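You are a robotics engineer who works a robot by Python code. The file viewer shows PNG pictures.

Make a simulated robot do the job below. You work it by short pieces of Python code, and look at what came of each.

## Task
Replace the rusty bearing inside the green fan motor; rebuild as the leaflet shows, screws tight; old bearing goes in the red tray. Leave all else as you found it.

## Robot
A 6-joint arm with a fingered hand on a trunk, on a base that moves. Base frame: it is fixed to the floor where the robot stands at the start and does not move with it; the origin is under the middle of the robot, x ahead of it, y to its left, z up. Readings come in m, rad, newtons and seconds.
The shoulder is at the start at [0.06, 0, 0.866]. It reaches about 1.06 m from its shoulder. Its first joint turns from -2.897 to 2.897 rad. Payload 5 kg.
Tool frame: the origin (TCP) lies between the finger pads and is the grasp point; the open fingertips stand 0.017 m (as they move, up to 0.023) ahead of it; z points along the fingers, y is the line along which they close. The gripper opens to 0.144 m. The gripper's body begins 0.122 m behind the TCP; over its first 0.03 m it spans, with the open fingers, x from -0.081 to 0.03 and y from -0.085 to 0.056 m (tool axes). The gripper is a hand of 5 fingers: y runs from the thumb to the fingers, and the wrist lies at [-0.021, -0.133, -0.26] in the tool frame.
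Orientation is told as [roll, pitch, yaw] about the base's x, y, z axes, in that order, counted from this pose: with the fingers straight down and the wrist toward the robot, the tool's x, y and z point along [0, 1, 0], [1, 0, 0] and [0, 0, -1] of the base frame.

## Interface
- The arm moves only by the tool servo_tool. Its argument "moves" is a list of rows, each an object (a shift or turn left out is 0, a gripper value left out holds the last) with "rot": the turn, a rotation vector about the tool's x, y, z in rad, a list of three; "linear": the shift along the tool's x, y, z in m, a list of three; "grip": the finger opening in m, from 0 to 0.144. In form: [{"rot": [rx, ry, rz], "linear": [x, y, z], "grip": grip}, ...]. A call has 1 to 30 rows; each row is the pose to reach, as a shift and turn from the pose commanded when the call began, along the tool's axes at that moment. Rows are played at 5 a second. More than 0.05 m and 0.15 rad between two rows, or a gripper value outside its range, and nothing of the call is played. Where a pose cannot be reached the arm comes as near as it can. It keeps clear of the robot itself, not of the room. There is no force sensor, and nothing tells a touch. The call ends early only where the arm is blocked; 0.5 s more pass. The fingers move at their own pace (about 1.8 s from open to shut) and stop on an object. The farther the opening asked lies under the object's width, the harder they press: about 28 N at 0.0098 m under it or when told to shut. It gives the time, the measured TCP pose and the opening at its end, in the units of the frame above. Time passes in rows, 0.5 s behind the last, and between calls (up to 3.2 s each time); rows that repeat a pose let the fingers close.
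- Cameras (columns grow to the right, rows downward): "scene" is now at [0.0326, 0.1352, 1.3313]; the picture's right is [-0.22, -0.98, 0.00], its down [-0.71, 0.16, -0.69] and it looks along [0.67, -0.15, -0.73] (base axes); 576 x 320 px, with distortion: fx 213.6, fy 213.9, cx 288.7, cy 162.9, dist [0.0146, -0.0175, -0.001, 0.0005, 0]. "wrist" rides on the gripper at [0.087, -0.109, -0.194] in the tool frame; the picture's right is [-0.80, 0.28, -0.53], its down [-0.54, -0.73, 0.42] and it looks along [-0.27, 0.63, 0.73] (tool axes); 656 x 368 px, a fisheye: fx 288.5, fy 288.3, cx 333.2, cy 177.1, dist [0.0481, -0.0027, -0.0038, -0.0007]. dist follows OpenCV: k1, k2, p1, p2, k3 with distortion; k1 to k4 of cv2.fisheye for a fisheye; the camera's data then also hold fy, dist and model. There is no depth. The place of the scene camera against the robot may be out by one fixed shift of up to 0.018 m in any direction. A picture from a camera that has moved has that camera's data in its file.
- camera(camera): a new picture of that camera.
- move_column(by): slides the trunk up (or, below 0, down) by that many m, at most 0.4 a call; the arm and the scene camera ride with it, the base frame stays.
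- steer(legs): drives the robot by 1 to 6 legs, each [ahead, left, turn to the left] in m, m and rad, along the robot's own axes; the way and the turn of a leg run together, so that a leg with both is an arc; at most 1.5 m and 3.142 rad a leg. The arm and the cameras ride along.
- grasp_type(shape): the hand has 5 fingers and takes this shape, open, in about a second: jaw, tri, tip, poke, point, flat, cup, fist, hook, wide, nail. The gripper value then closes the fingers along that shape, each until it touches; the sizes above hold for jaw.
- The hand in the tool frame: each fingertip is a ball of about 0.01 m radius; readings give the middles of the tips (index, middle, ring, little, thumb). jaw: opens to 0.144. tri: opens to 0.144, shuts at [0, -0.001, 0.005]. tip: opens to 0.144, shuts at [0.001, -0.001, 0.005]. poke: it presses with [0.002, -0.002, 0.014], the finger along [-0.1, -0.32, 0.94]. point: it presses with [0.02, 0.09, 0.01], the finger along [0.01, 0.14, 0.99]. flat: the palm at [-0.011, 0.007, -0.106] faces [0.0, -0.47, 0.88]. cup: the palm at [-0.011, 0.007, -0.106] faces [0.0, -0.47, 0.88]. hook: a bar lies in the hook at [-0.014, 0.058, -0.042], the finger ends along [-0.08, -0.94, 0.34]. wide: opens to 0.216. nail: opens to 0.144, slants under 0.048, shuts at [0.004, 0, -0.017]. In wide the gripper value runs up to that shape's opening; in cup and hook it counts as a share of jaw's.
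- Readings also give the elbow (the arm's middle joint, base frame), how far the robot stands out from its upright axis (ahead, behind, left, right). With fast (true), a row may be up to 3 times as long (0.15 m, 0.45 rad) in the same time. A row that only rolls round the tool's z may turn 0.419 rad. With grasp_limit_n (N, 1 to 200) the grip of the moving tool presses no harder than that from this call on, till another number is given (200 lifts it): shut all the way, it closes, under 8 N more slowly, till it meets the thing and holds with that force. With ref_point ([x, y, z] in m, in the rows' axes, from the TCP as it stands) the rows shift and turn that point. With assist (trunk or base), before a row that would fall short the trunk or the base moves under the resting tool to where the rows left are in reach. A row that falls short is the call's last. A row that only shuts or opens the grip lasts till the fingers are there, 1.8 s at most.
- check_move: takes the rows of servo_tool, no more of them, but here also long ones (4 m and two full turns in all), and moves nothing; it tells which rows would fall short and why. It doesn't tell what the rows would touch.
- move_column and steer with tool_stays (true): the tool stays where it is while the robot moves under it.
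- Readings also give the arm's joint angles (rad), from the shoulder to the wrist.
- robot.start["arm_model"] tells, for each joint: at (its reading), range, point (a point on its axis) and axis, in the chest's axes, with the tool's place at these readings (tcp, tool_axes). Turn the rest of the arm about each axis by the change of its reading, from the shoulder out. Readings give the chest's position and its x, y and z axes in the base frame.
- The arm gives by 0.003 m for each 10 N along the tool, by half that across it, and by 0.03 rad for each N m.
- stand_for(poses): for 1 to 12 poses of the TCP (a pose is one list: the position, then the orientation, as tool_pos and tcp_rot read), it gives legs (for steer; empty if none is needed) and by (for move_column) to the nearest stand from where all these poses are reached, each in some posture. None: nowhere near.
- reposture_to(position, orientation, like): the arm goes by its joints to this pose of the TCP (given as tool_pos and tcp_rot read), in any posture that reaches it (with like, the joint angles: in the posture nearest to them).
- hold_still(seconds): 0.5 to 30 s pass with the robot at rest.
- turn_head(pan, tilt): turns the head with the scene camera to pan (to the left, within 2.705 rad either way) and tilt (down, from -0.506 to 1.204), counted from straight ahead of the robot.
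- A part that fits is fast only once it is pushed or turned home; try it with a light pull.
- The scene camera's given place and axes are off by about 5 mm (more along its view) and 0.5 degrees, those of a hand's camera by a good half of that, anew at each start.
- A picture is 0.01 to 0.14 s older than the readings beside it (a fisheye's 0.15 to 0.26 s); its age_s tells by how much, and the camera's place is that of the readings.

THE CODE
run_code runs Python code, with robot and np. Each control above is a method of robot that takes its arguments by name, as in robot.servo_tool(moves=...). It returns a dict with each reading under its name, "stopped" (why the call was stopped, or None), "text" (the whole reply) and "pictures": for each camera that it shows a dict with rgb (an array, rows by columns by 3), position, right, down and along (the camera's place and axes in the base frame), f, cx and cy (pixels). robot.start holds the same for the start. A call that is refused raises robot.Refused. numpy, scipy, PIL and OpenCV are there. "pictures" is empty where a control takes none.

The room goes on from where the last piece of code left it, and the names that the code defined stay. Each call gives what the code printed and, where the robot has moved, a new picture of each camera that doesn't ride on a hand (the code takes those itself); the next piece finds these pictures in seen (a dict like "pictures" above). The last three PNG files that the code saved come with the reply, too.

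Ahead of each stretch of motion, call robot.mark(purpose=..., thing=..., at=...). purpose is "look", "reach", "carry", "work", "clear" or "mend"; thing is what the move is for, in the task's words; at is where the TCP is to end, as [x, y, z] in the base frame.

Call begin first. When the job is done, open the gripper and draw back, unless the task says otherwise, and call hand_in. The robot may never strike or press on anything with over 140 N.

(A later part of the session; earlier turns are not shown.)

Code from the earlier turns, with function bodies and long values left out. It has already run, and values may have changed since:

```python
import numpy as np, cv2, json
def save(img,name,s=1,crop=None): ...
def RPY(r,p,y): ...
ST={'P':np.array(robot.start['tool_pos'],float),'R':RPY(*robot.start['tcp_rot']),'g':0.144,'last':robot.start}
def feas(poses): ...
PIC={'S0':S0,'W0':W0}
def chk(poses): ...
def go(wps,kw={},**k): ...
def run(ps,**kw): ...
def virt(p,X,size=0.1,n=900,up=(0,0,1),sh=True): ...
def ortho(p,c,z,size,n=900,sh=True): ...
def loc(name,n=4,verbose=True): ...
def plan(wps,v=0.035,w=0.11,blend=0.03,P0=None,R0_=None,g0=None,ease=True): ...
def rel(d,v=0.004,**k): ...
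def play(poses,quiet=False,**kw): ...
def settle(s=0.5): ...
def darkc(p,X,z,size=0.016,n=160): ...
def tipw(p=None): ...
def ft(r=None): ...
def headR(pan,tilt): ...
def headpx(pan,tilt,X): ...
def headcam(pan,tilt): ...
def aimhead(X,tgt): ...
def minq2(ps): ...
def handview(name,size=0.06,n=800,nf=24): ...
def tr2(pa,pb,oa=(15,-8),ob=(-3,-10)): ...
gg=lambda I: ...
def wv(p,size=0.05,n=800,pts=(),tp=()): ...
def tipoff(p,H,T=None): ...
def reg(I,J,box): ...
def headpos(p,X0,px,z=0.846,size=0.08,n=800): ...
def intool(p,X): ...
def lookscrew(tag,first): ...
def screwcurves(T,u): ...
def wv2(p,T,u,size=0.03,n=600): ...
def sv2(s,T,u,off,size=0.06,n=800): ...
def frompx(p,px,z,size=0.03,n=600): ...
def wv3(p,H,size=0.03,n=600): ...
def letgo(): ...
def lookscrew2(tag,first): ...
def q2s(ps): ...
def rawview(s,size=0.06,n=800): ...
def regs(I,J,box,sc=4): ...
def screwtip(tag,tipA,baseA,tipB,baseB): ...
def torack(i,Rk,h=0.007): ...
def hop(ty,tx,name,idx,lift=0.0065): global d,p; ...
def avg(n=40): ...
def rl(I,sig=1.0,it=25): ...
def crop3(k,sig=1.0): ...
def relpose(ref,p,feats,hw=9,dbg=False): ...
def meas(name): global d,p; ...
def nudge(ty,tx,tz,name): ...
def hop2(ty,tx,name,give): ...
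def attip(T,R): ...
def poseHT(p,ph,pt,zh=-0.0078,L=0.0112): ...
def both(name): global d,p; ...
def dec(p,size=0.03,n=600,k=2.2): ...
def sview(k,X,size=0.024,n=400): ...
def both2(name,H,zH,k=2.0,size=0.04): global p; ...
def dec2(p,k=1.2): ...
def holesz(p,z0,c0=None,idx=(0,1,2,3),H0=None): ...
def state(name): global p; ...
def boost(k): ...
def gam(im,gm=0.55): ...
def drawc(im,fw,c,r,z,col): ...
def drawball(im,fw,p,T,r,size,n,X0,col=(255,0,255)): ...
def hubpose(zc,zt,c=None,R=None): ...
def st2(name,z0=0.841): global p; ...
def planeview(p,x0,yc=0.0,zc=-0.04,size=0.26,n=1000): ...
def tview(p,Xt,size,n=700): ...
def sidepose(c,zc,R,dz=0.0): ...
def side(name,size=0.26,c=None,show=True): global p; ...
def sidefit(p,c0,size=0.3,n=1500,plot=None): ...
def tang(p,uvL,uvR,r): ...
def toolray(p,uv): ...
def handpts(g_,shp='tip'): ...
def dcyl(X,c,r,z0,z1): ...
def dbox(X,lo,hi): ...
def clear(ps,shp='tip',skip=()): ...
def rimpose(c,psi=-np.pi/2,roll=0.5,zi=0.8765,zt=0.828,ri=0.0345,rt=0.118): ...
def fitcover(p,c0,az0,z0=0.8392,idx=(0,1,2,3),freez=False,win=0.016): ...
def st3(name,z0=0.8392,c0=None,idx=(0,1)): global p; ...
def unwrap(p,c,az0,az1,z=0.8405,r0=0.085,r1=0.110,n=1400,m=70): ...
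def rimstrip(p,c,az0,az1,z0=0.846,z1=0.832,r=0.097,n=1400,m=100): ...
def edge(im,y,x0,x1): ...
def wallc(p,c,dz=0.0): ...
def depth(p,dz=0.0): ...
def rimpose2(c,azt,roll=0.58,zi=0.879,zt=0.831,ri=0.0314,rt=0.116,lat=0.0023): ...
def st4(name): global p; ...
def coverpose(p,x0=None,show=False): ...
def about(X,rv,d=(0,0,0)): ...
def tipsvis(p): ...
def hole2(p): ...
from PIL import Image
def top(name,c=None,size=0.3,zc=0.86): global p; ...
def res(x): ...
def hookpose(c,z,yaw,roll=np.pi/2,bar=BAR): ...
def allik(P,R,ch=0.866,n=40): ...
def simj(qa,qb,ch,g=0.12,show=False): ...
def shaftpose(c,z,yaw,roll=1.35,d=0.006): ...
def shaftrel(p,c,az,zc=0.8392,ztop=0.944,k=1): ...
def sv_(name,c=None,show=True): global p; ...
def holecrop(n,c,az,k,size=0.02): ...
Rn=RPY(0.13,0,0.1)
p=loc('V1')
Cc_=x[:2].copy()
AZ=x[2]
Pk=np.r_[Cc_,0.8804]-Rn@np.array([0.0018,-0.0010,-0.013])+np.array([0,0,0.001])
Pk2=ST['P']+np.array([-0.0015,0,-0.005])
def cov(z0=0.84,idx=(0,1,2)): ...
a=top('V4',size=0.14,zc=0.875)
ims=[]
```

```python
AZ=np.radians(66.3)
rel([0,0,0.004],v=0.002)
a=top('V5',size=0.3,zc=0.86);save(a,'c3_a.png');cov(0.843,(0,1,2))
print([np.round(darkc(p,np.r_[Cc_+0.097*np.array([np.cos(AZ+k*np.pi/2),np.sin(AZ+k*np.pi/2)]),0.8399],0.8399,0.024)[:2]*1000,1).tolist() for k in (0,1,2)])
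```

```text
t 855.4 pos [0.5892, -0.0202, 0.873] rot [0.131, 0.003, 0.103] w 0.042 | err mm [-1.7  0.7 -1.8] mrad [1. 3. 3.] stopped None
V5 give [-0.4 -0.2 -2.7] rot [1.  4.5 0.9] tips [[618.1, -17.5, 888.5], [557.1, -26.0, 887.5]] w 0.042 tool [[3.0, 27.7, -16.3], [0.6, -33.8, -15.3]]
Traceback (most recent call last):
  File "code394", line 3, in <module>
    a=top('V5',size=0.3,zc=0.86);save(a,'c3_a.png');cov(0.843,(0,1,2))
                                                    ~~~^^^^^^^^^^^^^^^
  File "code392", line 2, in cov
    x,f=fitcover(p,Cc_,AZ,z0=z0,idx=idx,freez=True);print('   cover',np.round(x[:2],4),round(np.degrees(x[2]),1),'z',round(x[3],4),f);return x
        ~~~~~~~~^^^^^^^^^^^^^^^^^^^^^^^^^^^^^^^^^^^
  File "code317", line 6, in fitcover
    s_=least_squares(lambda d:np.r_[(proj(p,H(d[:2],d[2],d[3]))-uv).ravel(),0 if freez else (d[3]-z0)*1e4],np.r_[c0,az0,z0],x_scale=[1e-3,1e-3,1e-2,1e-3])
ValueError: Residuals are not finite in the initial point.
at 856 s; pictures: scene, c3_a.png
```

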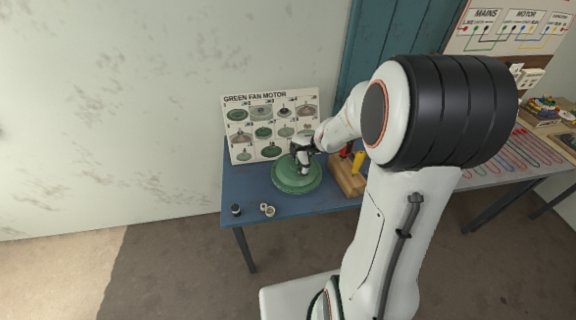

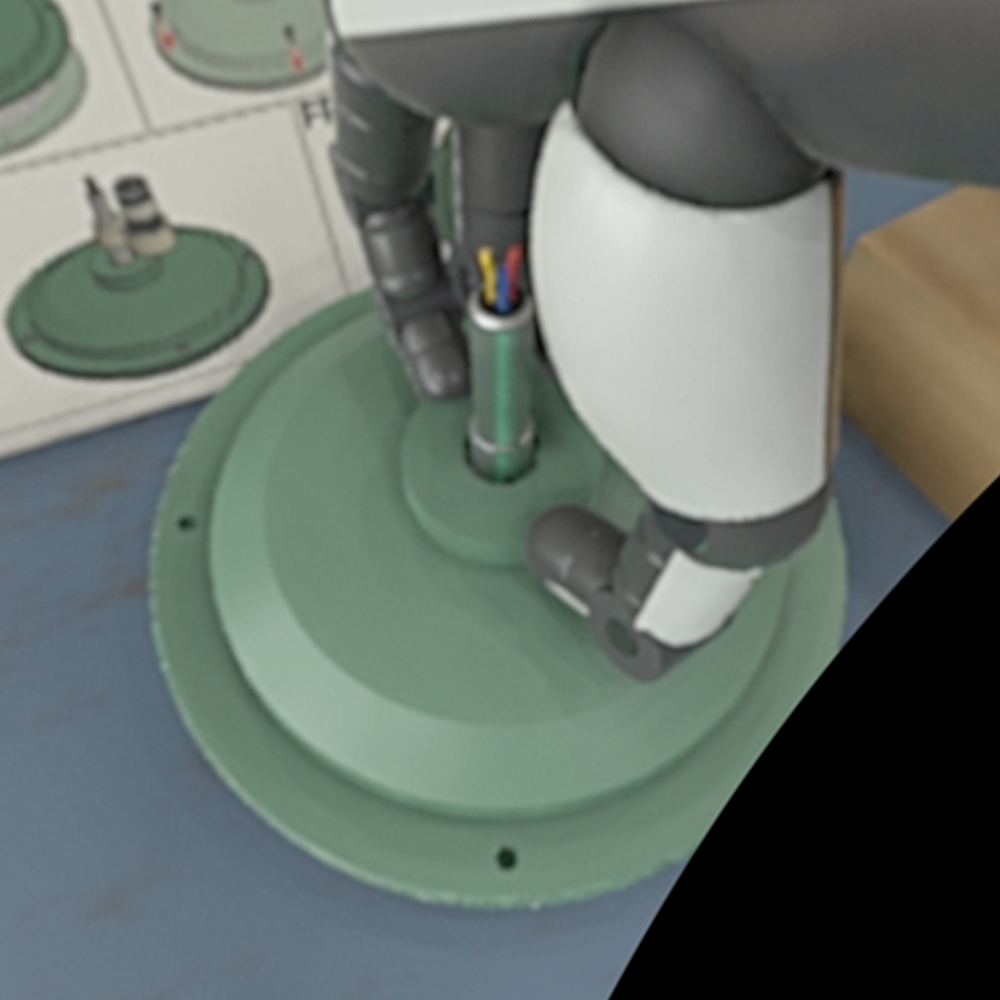

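```python
save(np.hstack([gam(virt(PIC[n],(Cc_[0],Cc_[1],0.885),0.1,600)[0],0.6) for n in ('V3','V4','V5')]),'c3_a.png')
ims=[]
for n in ('V3','V5'):
    im,b=ortho(PIC[n],Cc_,0.8392,0.28,800);ims.append(np.ascontiguousarray(gam(im,0.65)))
    cv2.circle(ims[-1],(400,400),int(0.1074/0.28*800),(0,255,255),1)
save(np.hstack(ims),'c3_b.png')
print([np.round(darkc(p,np.r_[Cc_+0.097*np.array([np.cos(AZ+k*np.pi/2),np.sin(AZ+k*np.pi/2)]),0.8399],0.8399,0.024)[:2]*1000,1).tolist() for k in (0,1)])
```

```text
[[635.7, 69.9], [502.3, 17.5]]
at 856 s; pictures: c3_a.png, c3_b.png
```

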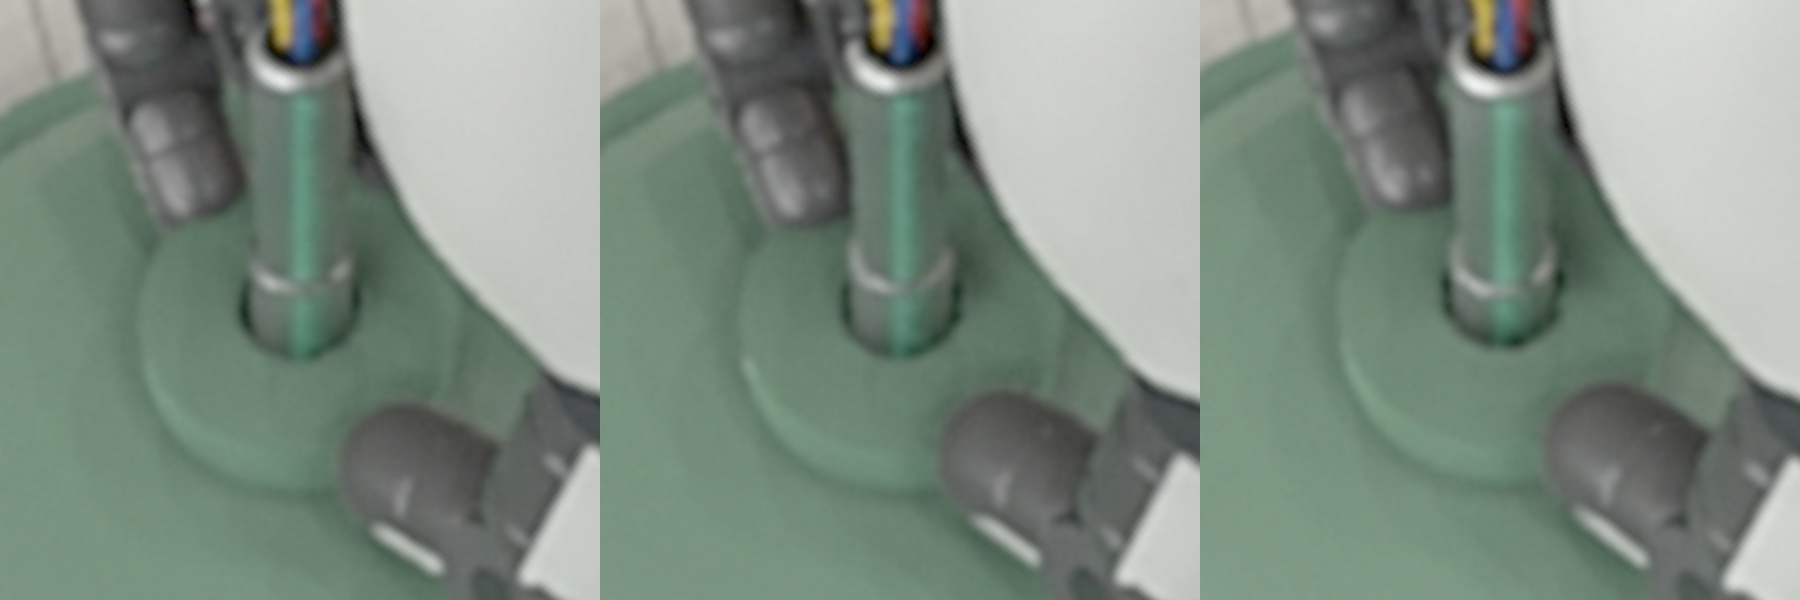

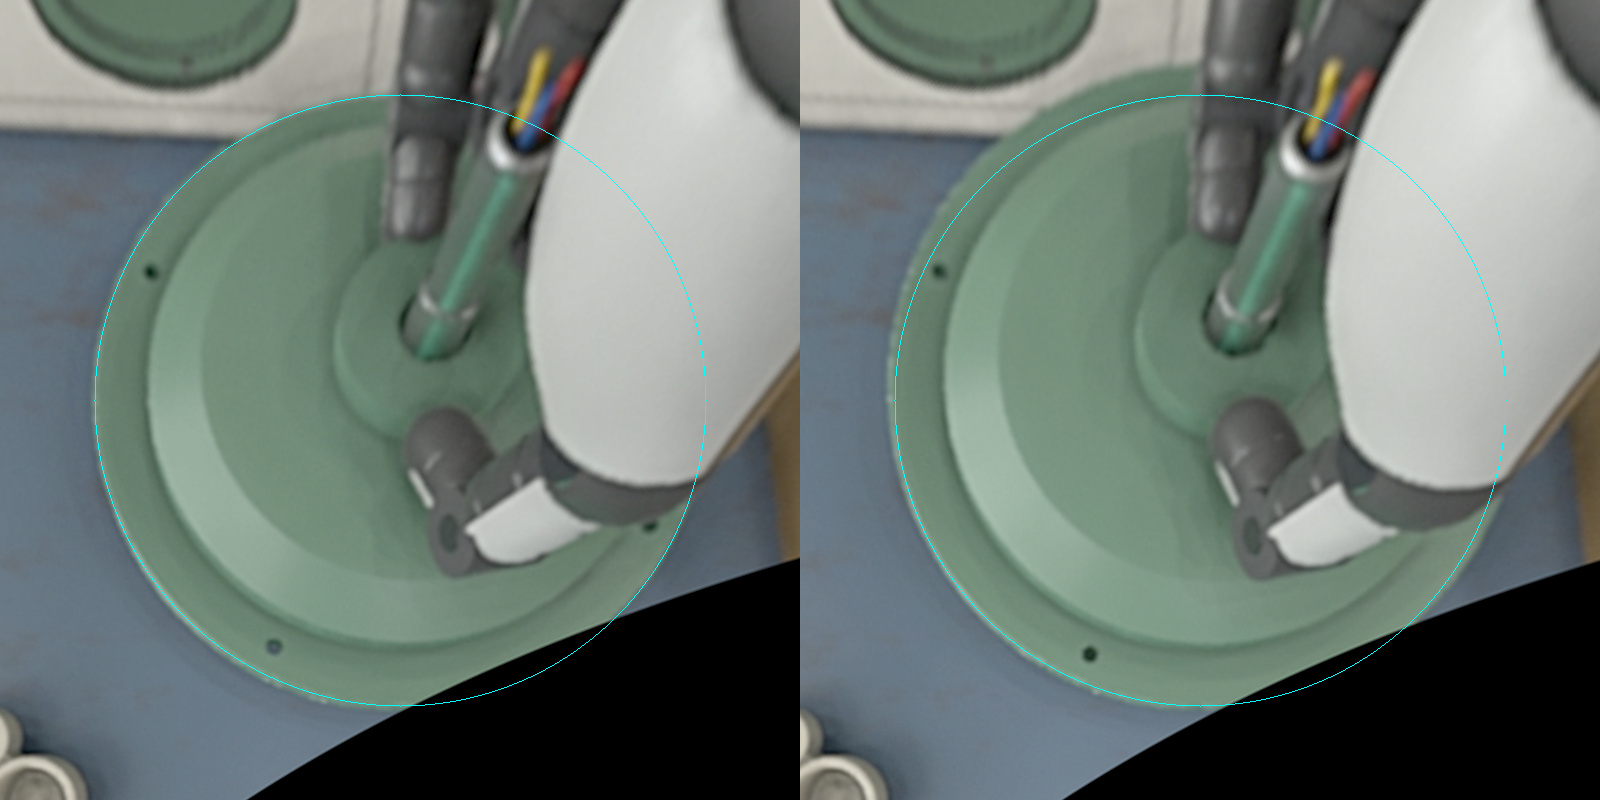

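```python
rel([0,0,0.010],v=0.004)
a=top('V6',size=0.3,zc=0.86);save(a,'c3_a.png')
save(np.hstack([gam(virt(PIC[n],PIC[n]['pose'][0]+PIC[n]['pose'][1]@np.array([0,0,-0.013]),0.1,600)[0],0.6) for n in ('V3','V5','V6')]),'c3_b.png')
```

```text
t 857.1 pos [0.5908, -0.021, 0.8852] rot [0.13, 0.0, 0.101] w 0.0428 | err mm [-0.1 -0.1  0.4] mrad [-0.  0.  1.] stopped None
V6 give [ 0.5 -0.1 -0.5] rot [-0.   2.2  1.8] tips [[620.5, -17.3, 902.0], [558.6, -25.1, 899.4]] w 0.0428 tool [[3.0, 29.3, -17.5], [1.2, -33.1, -15.0]]
at 858 s; pictures: scene, c3_a.png, c3_b.png
```

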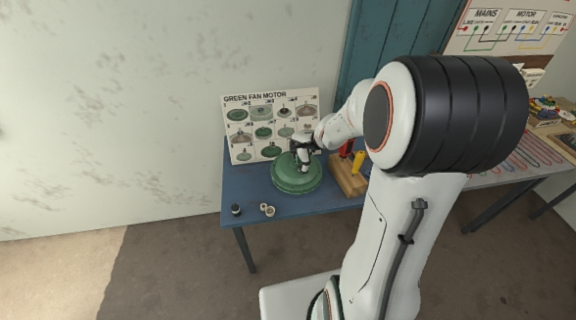

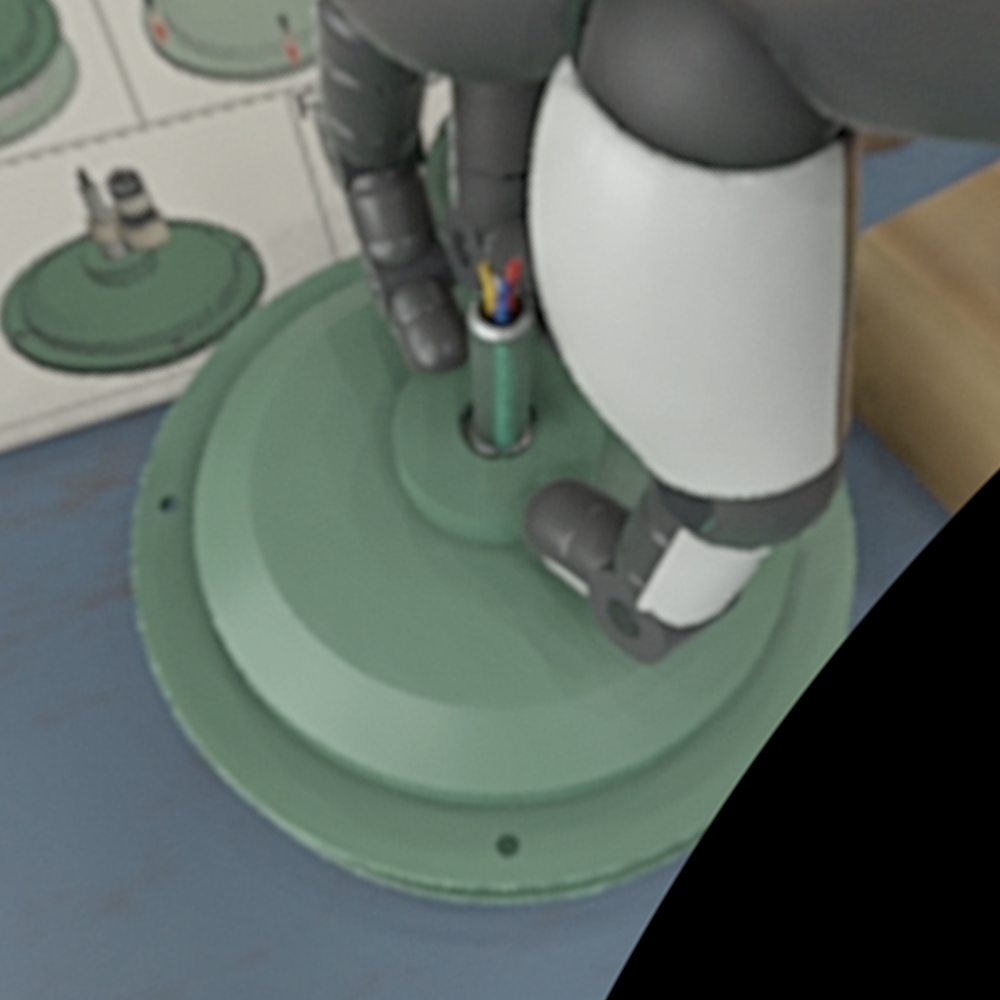

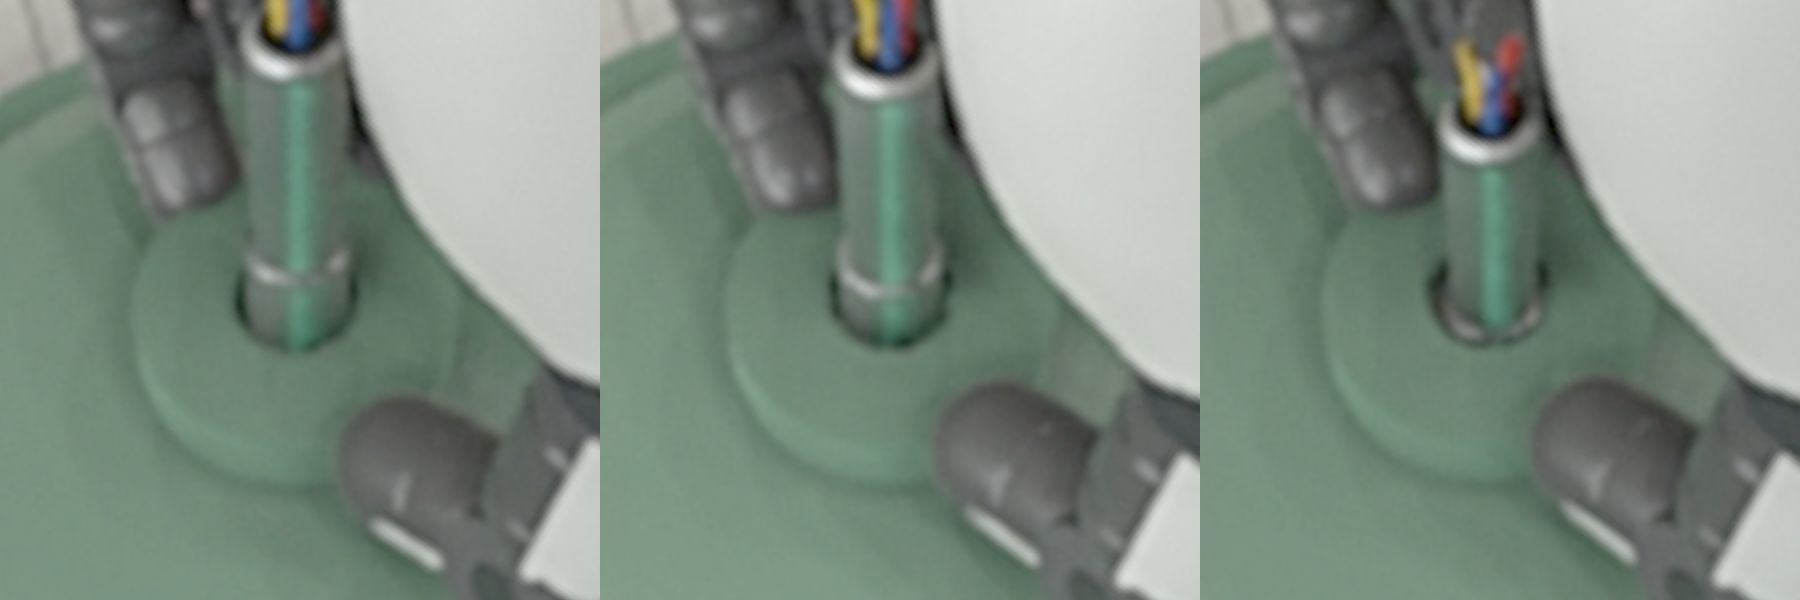

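```python
PcovT=np.array([0.598,0.212,0.8355])
robot.mark(purpose='carry',thing='top cover of the fan motor',at=list(PcovT))
go([(ST['P']+np.array([0,0,0.06]),Rn,None,0.012),(ST['P']+np.array([0,0,0.125]),Rn,None,0.02)])
settle();p=loc('V7');print(np.round(p['tips'][[0,4]]*1000,1).tolist(),ST['last']['gripper_width'])
Image.fromarray(p['rgb']).resize((1312,736),Image.LANCZOS).save('c3_w.png')
save(np.hstack([gam(virt(PIC[n],PIC[n]['pose'][0]+PIC[n]['pose'][1]@np.array([0,0,-0.013]),0.1,600)[0],0.6) for n in ('V5','V6','V7')]),'c3_b.png')
r=robot.camera(camera='scene');save(r['pictures']['scene']['rgb'],'c3_s.png',8,(220,110,380,230))
```

```text
t 860.1 pos [0.591, -0.0205, 1.0101] rot [0.131, 0.002, 0.101] w 0.0431 | err mm [0.1 0.4 0.3] mrad [1. 2. 1.] stopped None
V7 23 pose [ 0.5919 -0.0207  1.0092] [0.1301 0.0003 0.101 ] vs cmd [ 1.1  0.2 -0.6] [0.  0.3 1. ]
[[3.0, 29.3, -17.5], [2.0, -33.3, -14.5]] 0.0431
at 861 s; pictures: scene, c3_w.png, c3_b.png, c3_s.png
```

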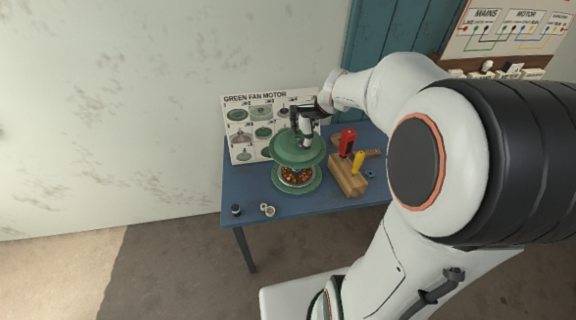

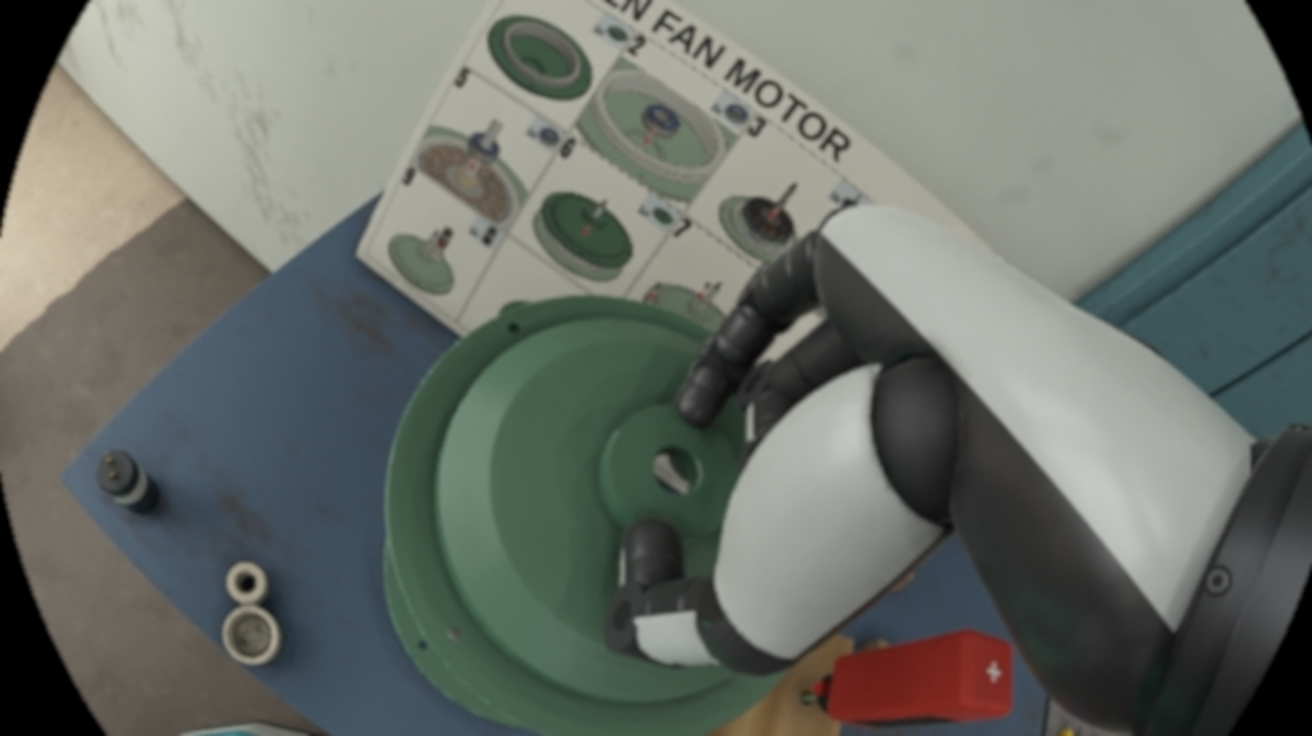

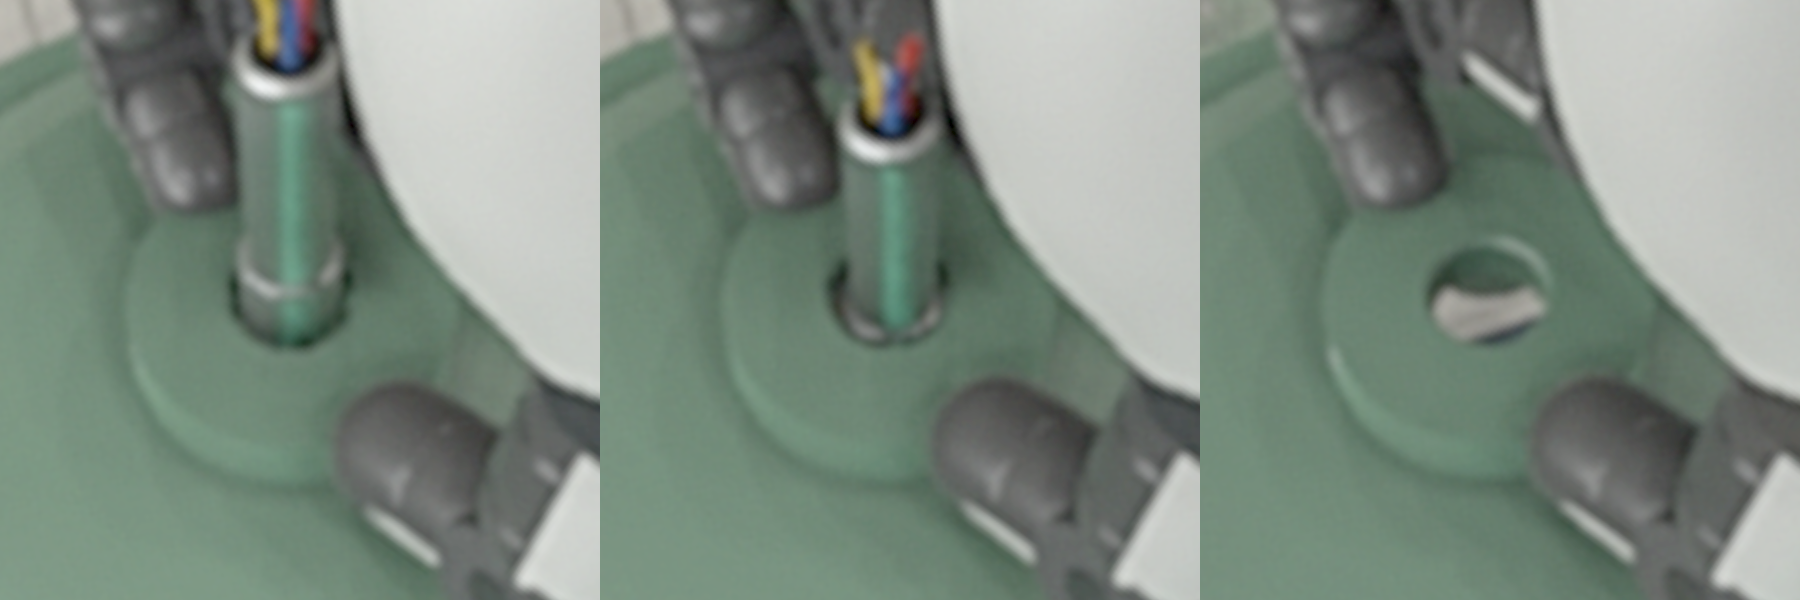

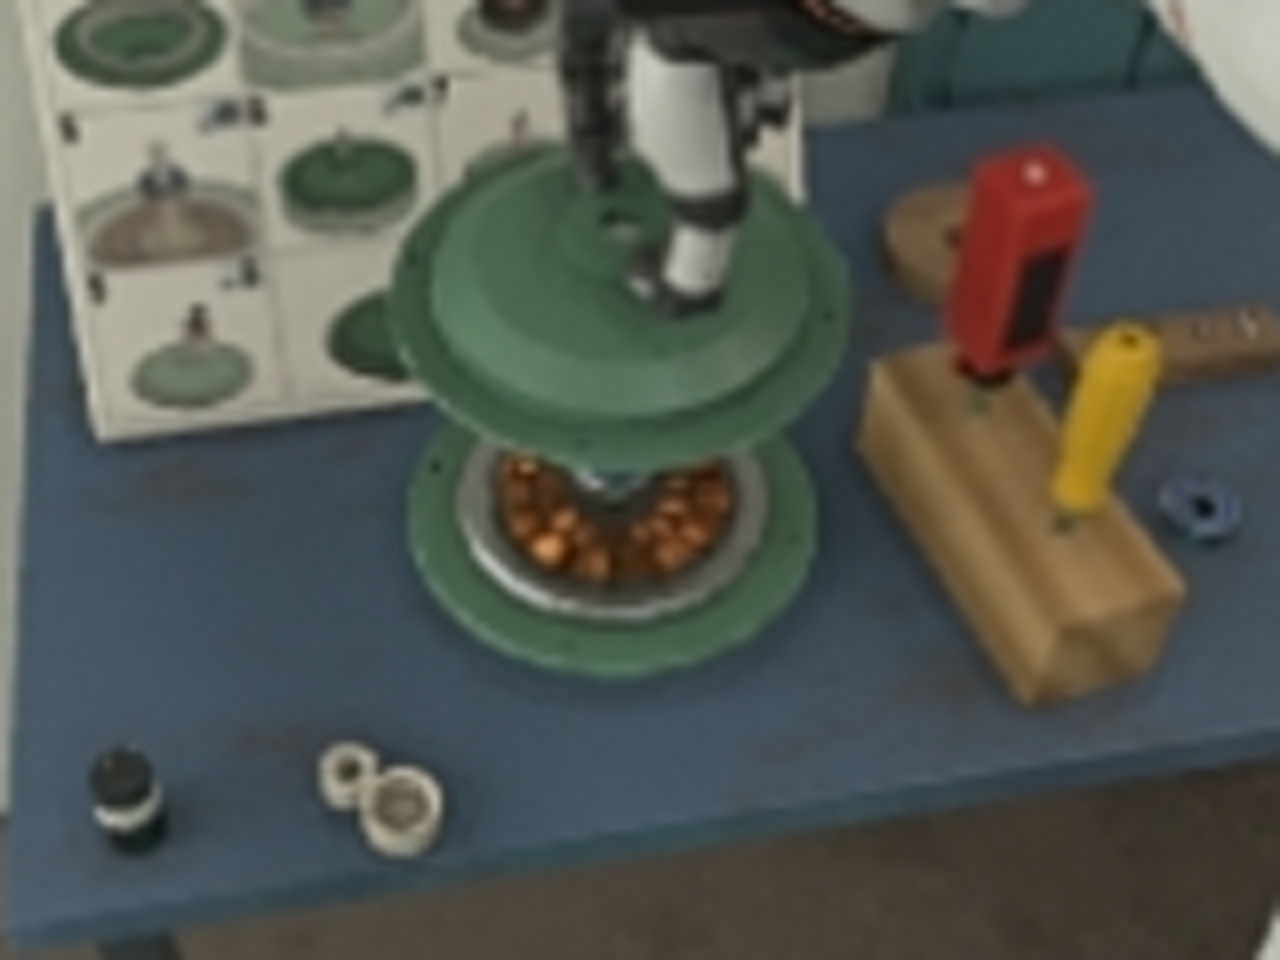

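```python
PcovT=np.array([0.598,0.212,0.8315])
ps=plan([(np.r_[ST['P'][0],0.10,1.012],Rn,None,0.028),(np.r_[PcovT[:2],0.99],Rn,None,0.028),(np.r_[PcovT[:2],0.88],Rn,None,0.025),(np.r_[PcovT[:2],0.842],Rn,None,0.012)],blend=0.05)
print(feas(ps));run(ps)
settle();p=loc('V8');print(np.round(p['tips'][[0,4]]*1000,1).tolist(),ST['last']['gripper_width'])
Image.fromarray(p['rgb']).resize((1312,736),Image.LANCZOS).save('c3_w.png')
r=robot.camera(camera='scene');save(r['pictures']['scene']['rgb'],'c3_s.png',8,(200,120,360,240))
```

```text
(np.float64(6.8393402478384244e-06), np.float64(0.006319386347771706), np.float64(0.2556527697700396), array([-0.3373,  0.3074,  0.    ,  2.1496, -0.9732,  0.0578,  1.2105]))
t 864.5 pos [0.5956, 0.2128, 0.8424] rot [0.131, 0.004, 0.102] w 0.0426 | err mm [-2.4  0.8  0.4] mrad [1. 4. 2.] stopped None
V8 7 pose [0.5928 0.2153 0.8408] [0.1297 0.005  0.1062] vs cmd [-5.2  3.3 -1.2] [-0.8  4.9  6.2]
[[2.8, 29.1, -14.7], [1.4, -32.4, -15.5]] 0.0426
at 865 s; pictures: scene, c3_w.png, c3_s.png
```

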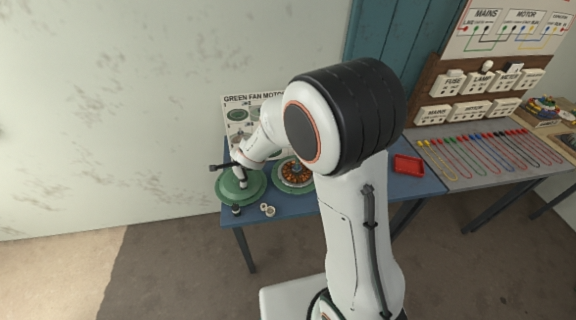

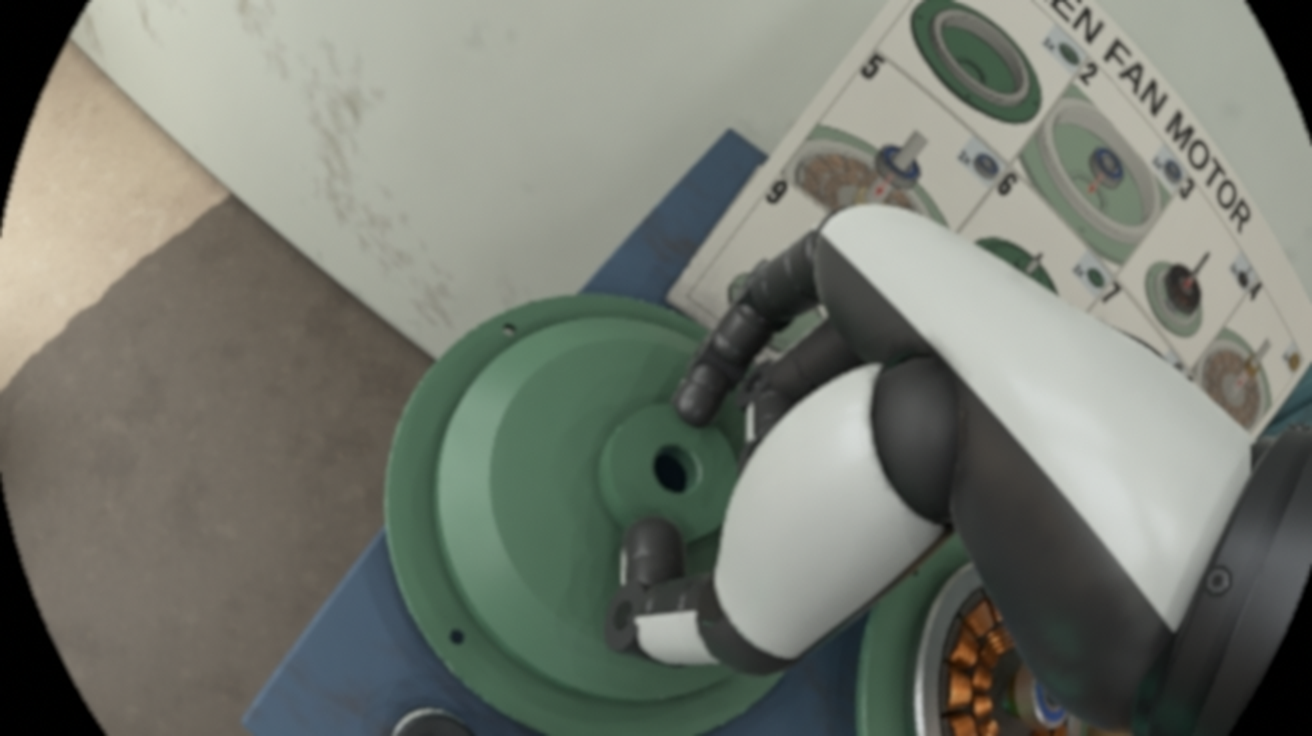

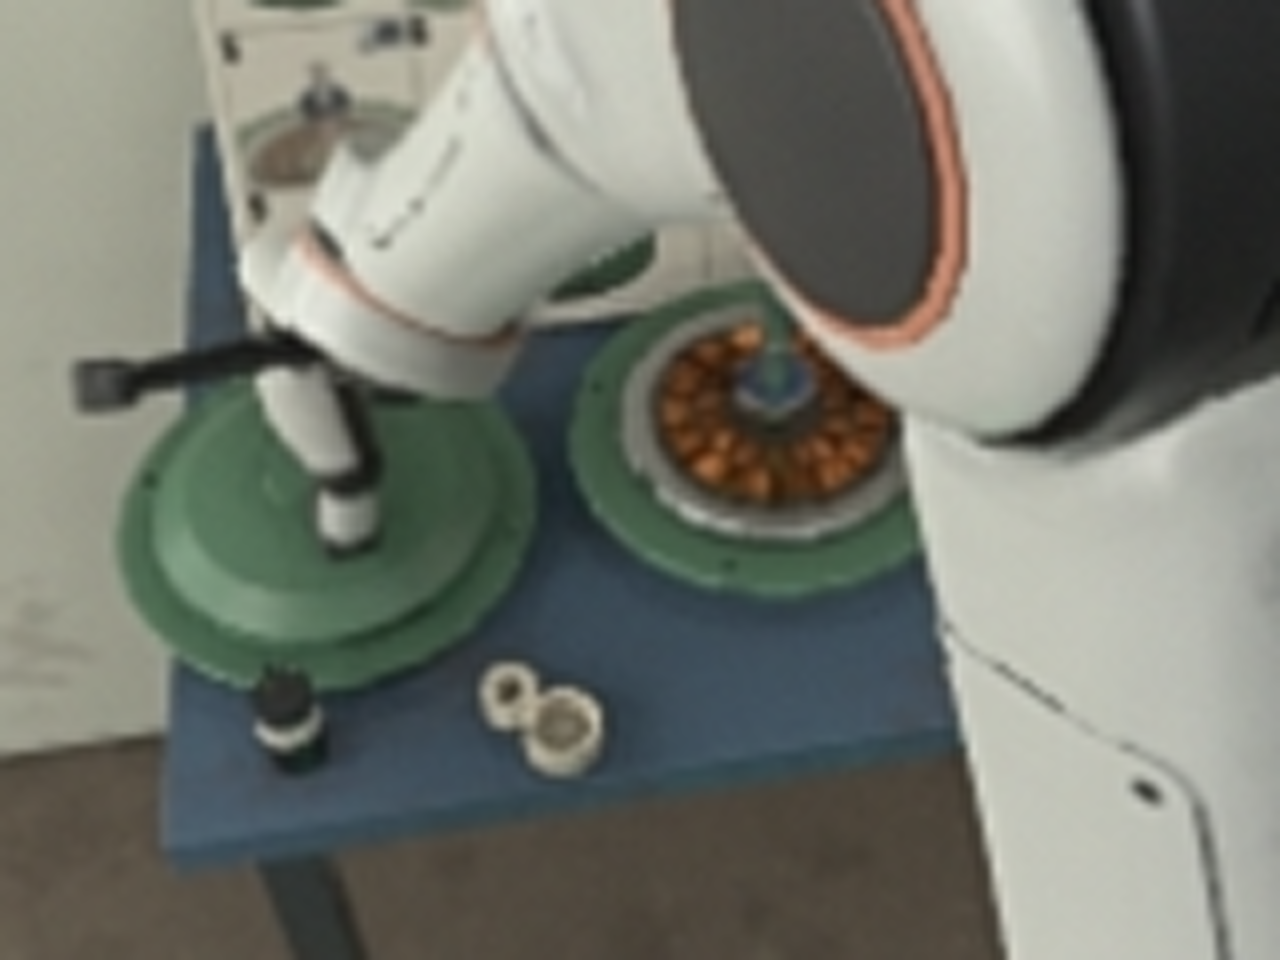

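```python
print(ST['last']['joint angles'],ST['last']['chest position'])
ps=plan([(np.r_[ST['P'][:2],0.8315],Rn,None,0.004)]);print(feas(ps));print(chk(ps)['text'])
```

```text
[-0.335, 0.305, 0.0, 2.147, -0.773, 0.059, 1.007] [0.0022, 0.0003, 1.0643]
(np.float64(8.210522992497746e-06), np.float64(0.004970665459773668), np.float64(0.2971854080972003), array([-0.3388,  0.327 ,  0.    ,  2.1549, -1.4889,  0.0486,  1.7326]))
every row is in reach
fingertips at the last pose, as now bent (base frame): [[0.627, 0.216, 0.847], [0.597, 0.189, 0.913], [0.597, 0.164, 0.919], [0.596, 0.147, 0.924], [0.565, 0.208, 0.848]]
at 865 s; pictures: scene
```

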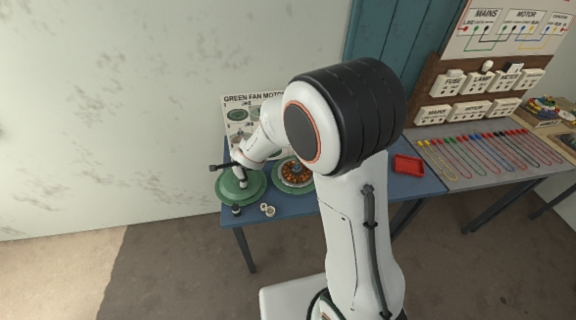

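```python
r=robot.move_column(by=-0.0105);ST['last']=r;print(r['tool_pos'],r['tcp_rot'],r['chest position'],r['stopped']);ST['P']=ST['P']+np.array([0,0,-0.0105])
settle();p=loc('V9');print(np.round(p['tips'][[0,4]]*1000,1).tolist(),ST['last']['gripper_width'])
ims=[]
for n in ('V8','V9'):
    im,b=ortho(PIC[n],(0.594,0.214),0.8035,0.28,800);ims.append(np.ascontiguousarray(gam(im,0.65)))
    cv2.circle(ims[-1],(400,400),int(0.1074/0.28*800),(0,255,255),1)
save(np.hstack(ims),'c3_b.png')
```

```text
[0.5965, 0.213, 0.8304] [0.13, 0.004, 0.102] [0.001, 0.0012, 1.0556] None
V9 11 pose [0.5958 0.2132 0.8293] [0.1328 0.005  0.1064] vs cmd [-2.2  1.2 -2.2] [2.3 5.2 6.4]
[[3.4, 31.3, -15.2], [2.6, -32.8, -17.5]] 0.039
at 866 s; pictures: scene, c3_b.png
```

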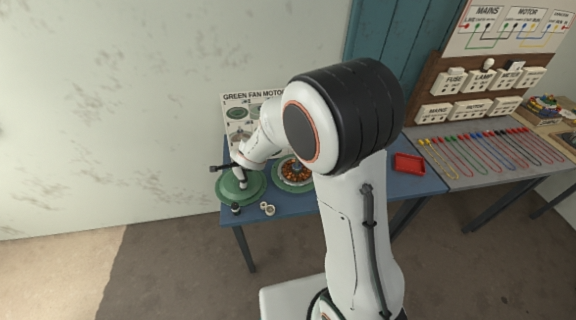

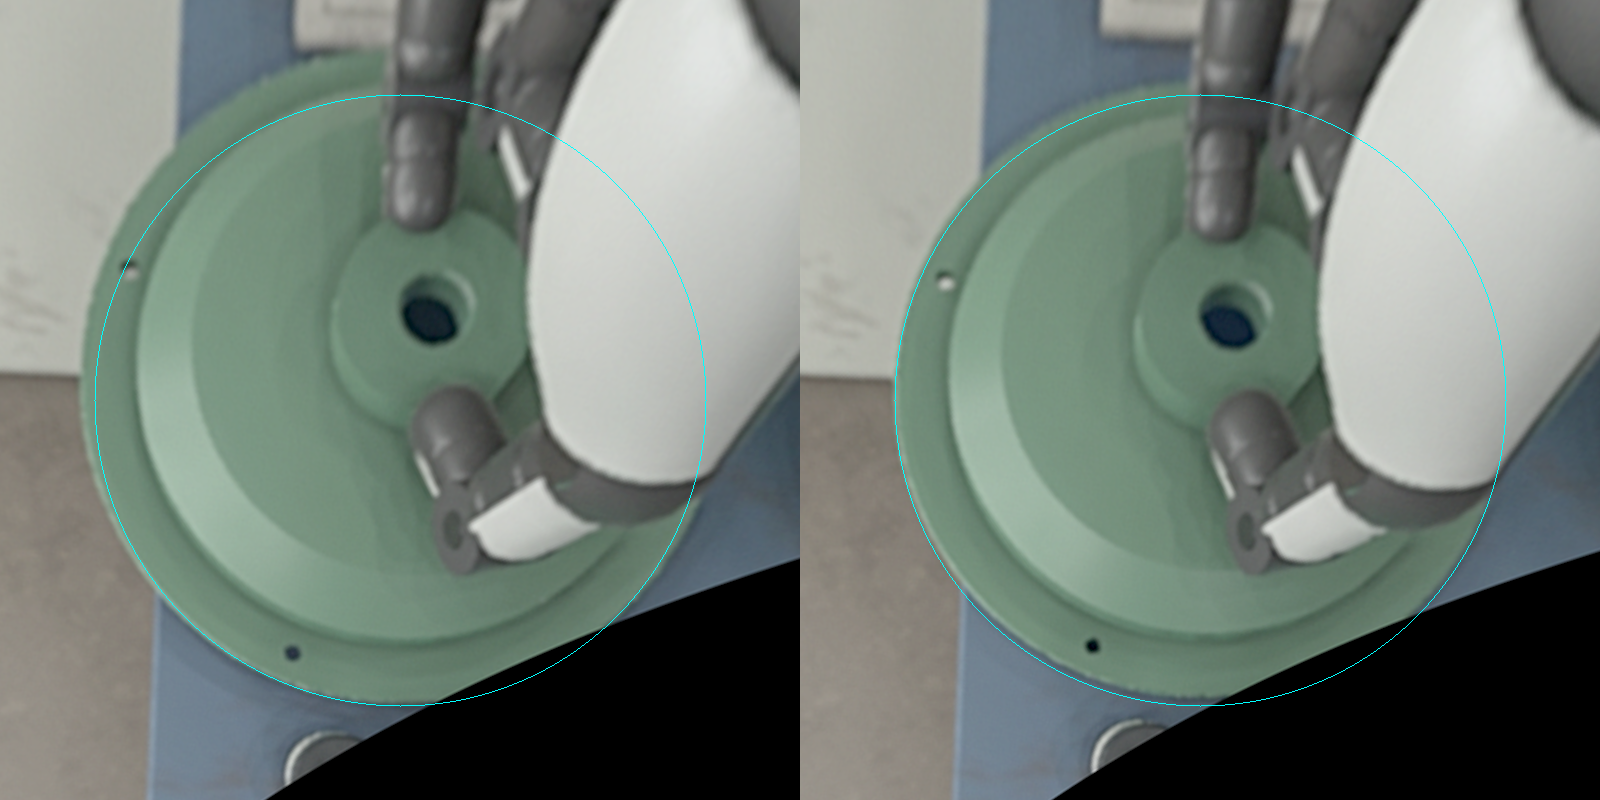

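```python
robot.mark(purpose='clear',thing='top cover of the fan motor',at=[0.60,0.21,0.90])
P_=ST['P'].copy()
play([(P_+[0,0,0.001],Rn,0.050),(P_+[0,0,0.004],Rn,0.056),(P_+[0,0,0.010],Rn,0.060),(P_+[0,0,0.02],Rn,0.060)],quiet=True)
robot.mark(purpose='reach',thing='stator shaft',at=[0.59,-0.02,0.99])
ps=plan([(np.array([0.60,0.21,0.93]),Rn,0.06,0.025),(np.array([0.60,0.10,0.99]),RPY(0.05,0,0.1),0.06),(np.array([0.60,0.01,0.985]),RPY(0,0,0.1),0.06)],v=0.04,blend=0.05)
print(feas(ps));run(ps);settle();p=loc('X1');print(ST['last']['joint angles'])
Image.fromarray(p['rgb']).resize((1312,736),Image.LANCZOS).save('c3_w.png')
im,b,fw=virt(p,(Cc_[0],Cc_[1],0.86),0.24,1300);save(gam(im,0.7),'c3_a.png')
```

```text
(np.float64(4.078180749909538e-06), np.float64(0.016014516362171126), np.float64(0.18405777270276114), array([ 0.0624, -0.0213,  0.    ,  2.0991,  0.1051,  0.5033, -0.4701]))
t 870.5 pos [0.5994, 0.0103, 0.9869] rot [0.004, 0.001, 0.103] w 0.0601 | err mm [-0.6  0.3  1.9] mrad [4. 1. 3.] stopped None
X1 19 pose [0.5992 0.0104 0.9857] [0.0005 0.0006 0.103 ] vs cmd [-0.8  0.4  0.7] [0.5 0.6 3. ]
[0.061, -0.024, 0.0, 2.096, 0.101, 0.511, -0.469]
at 871 s; pictures: scene, c3_w.png, c3_a.png
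```

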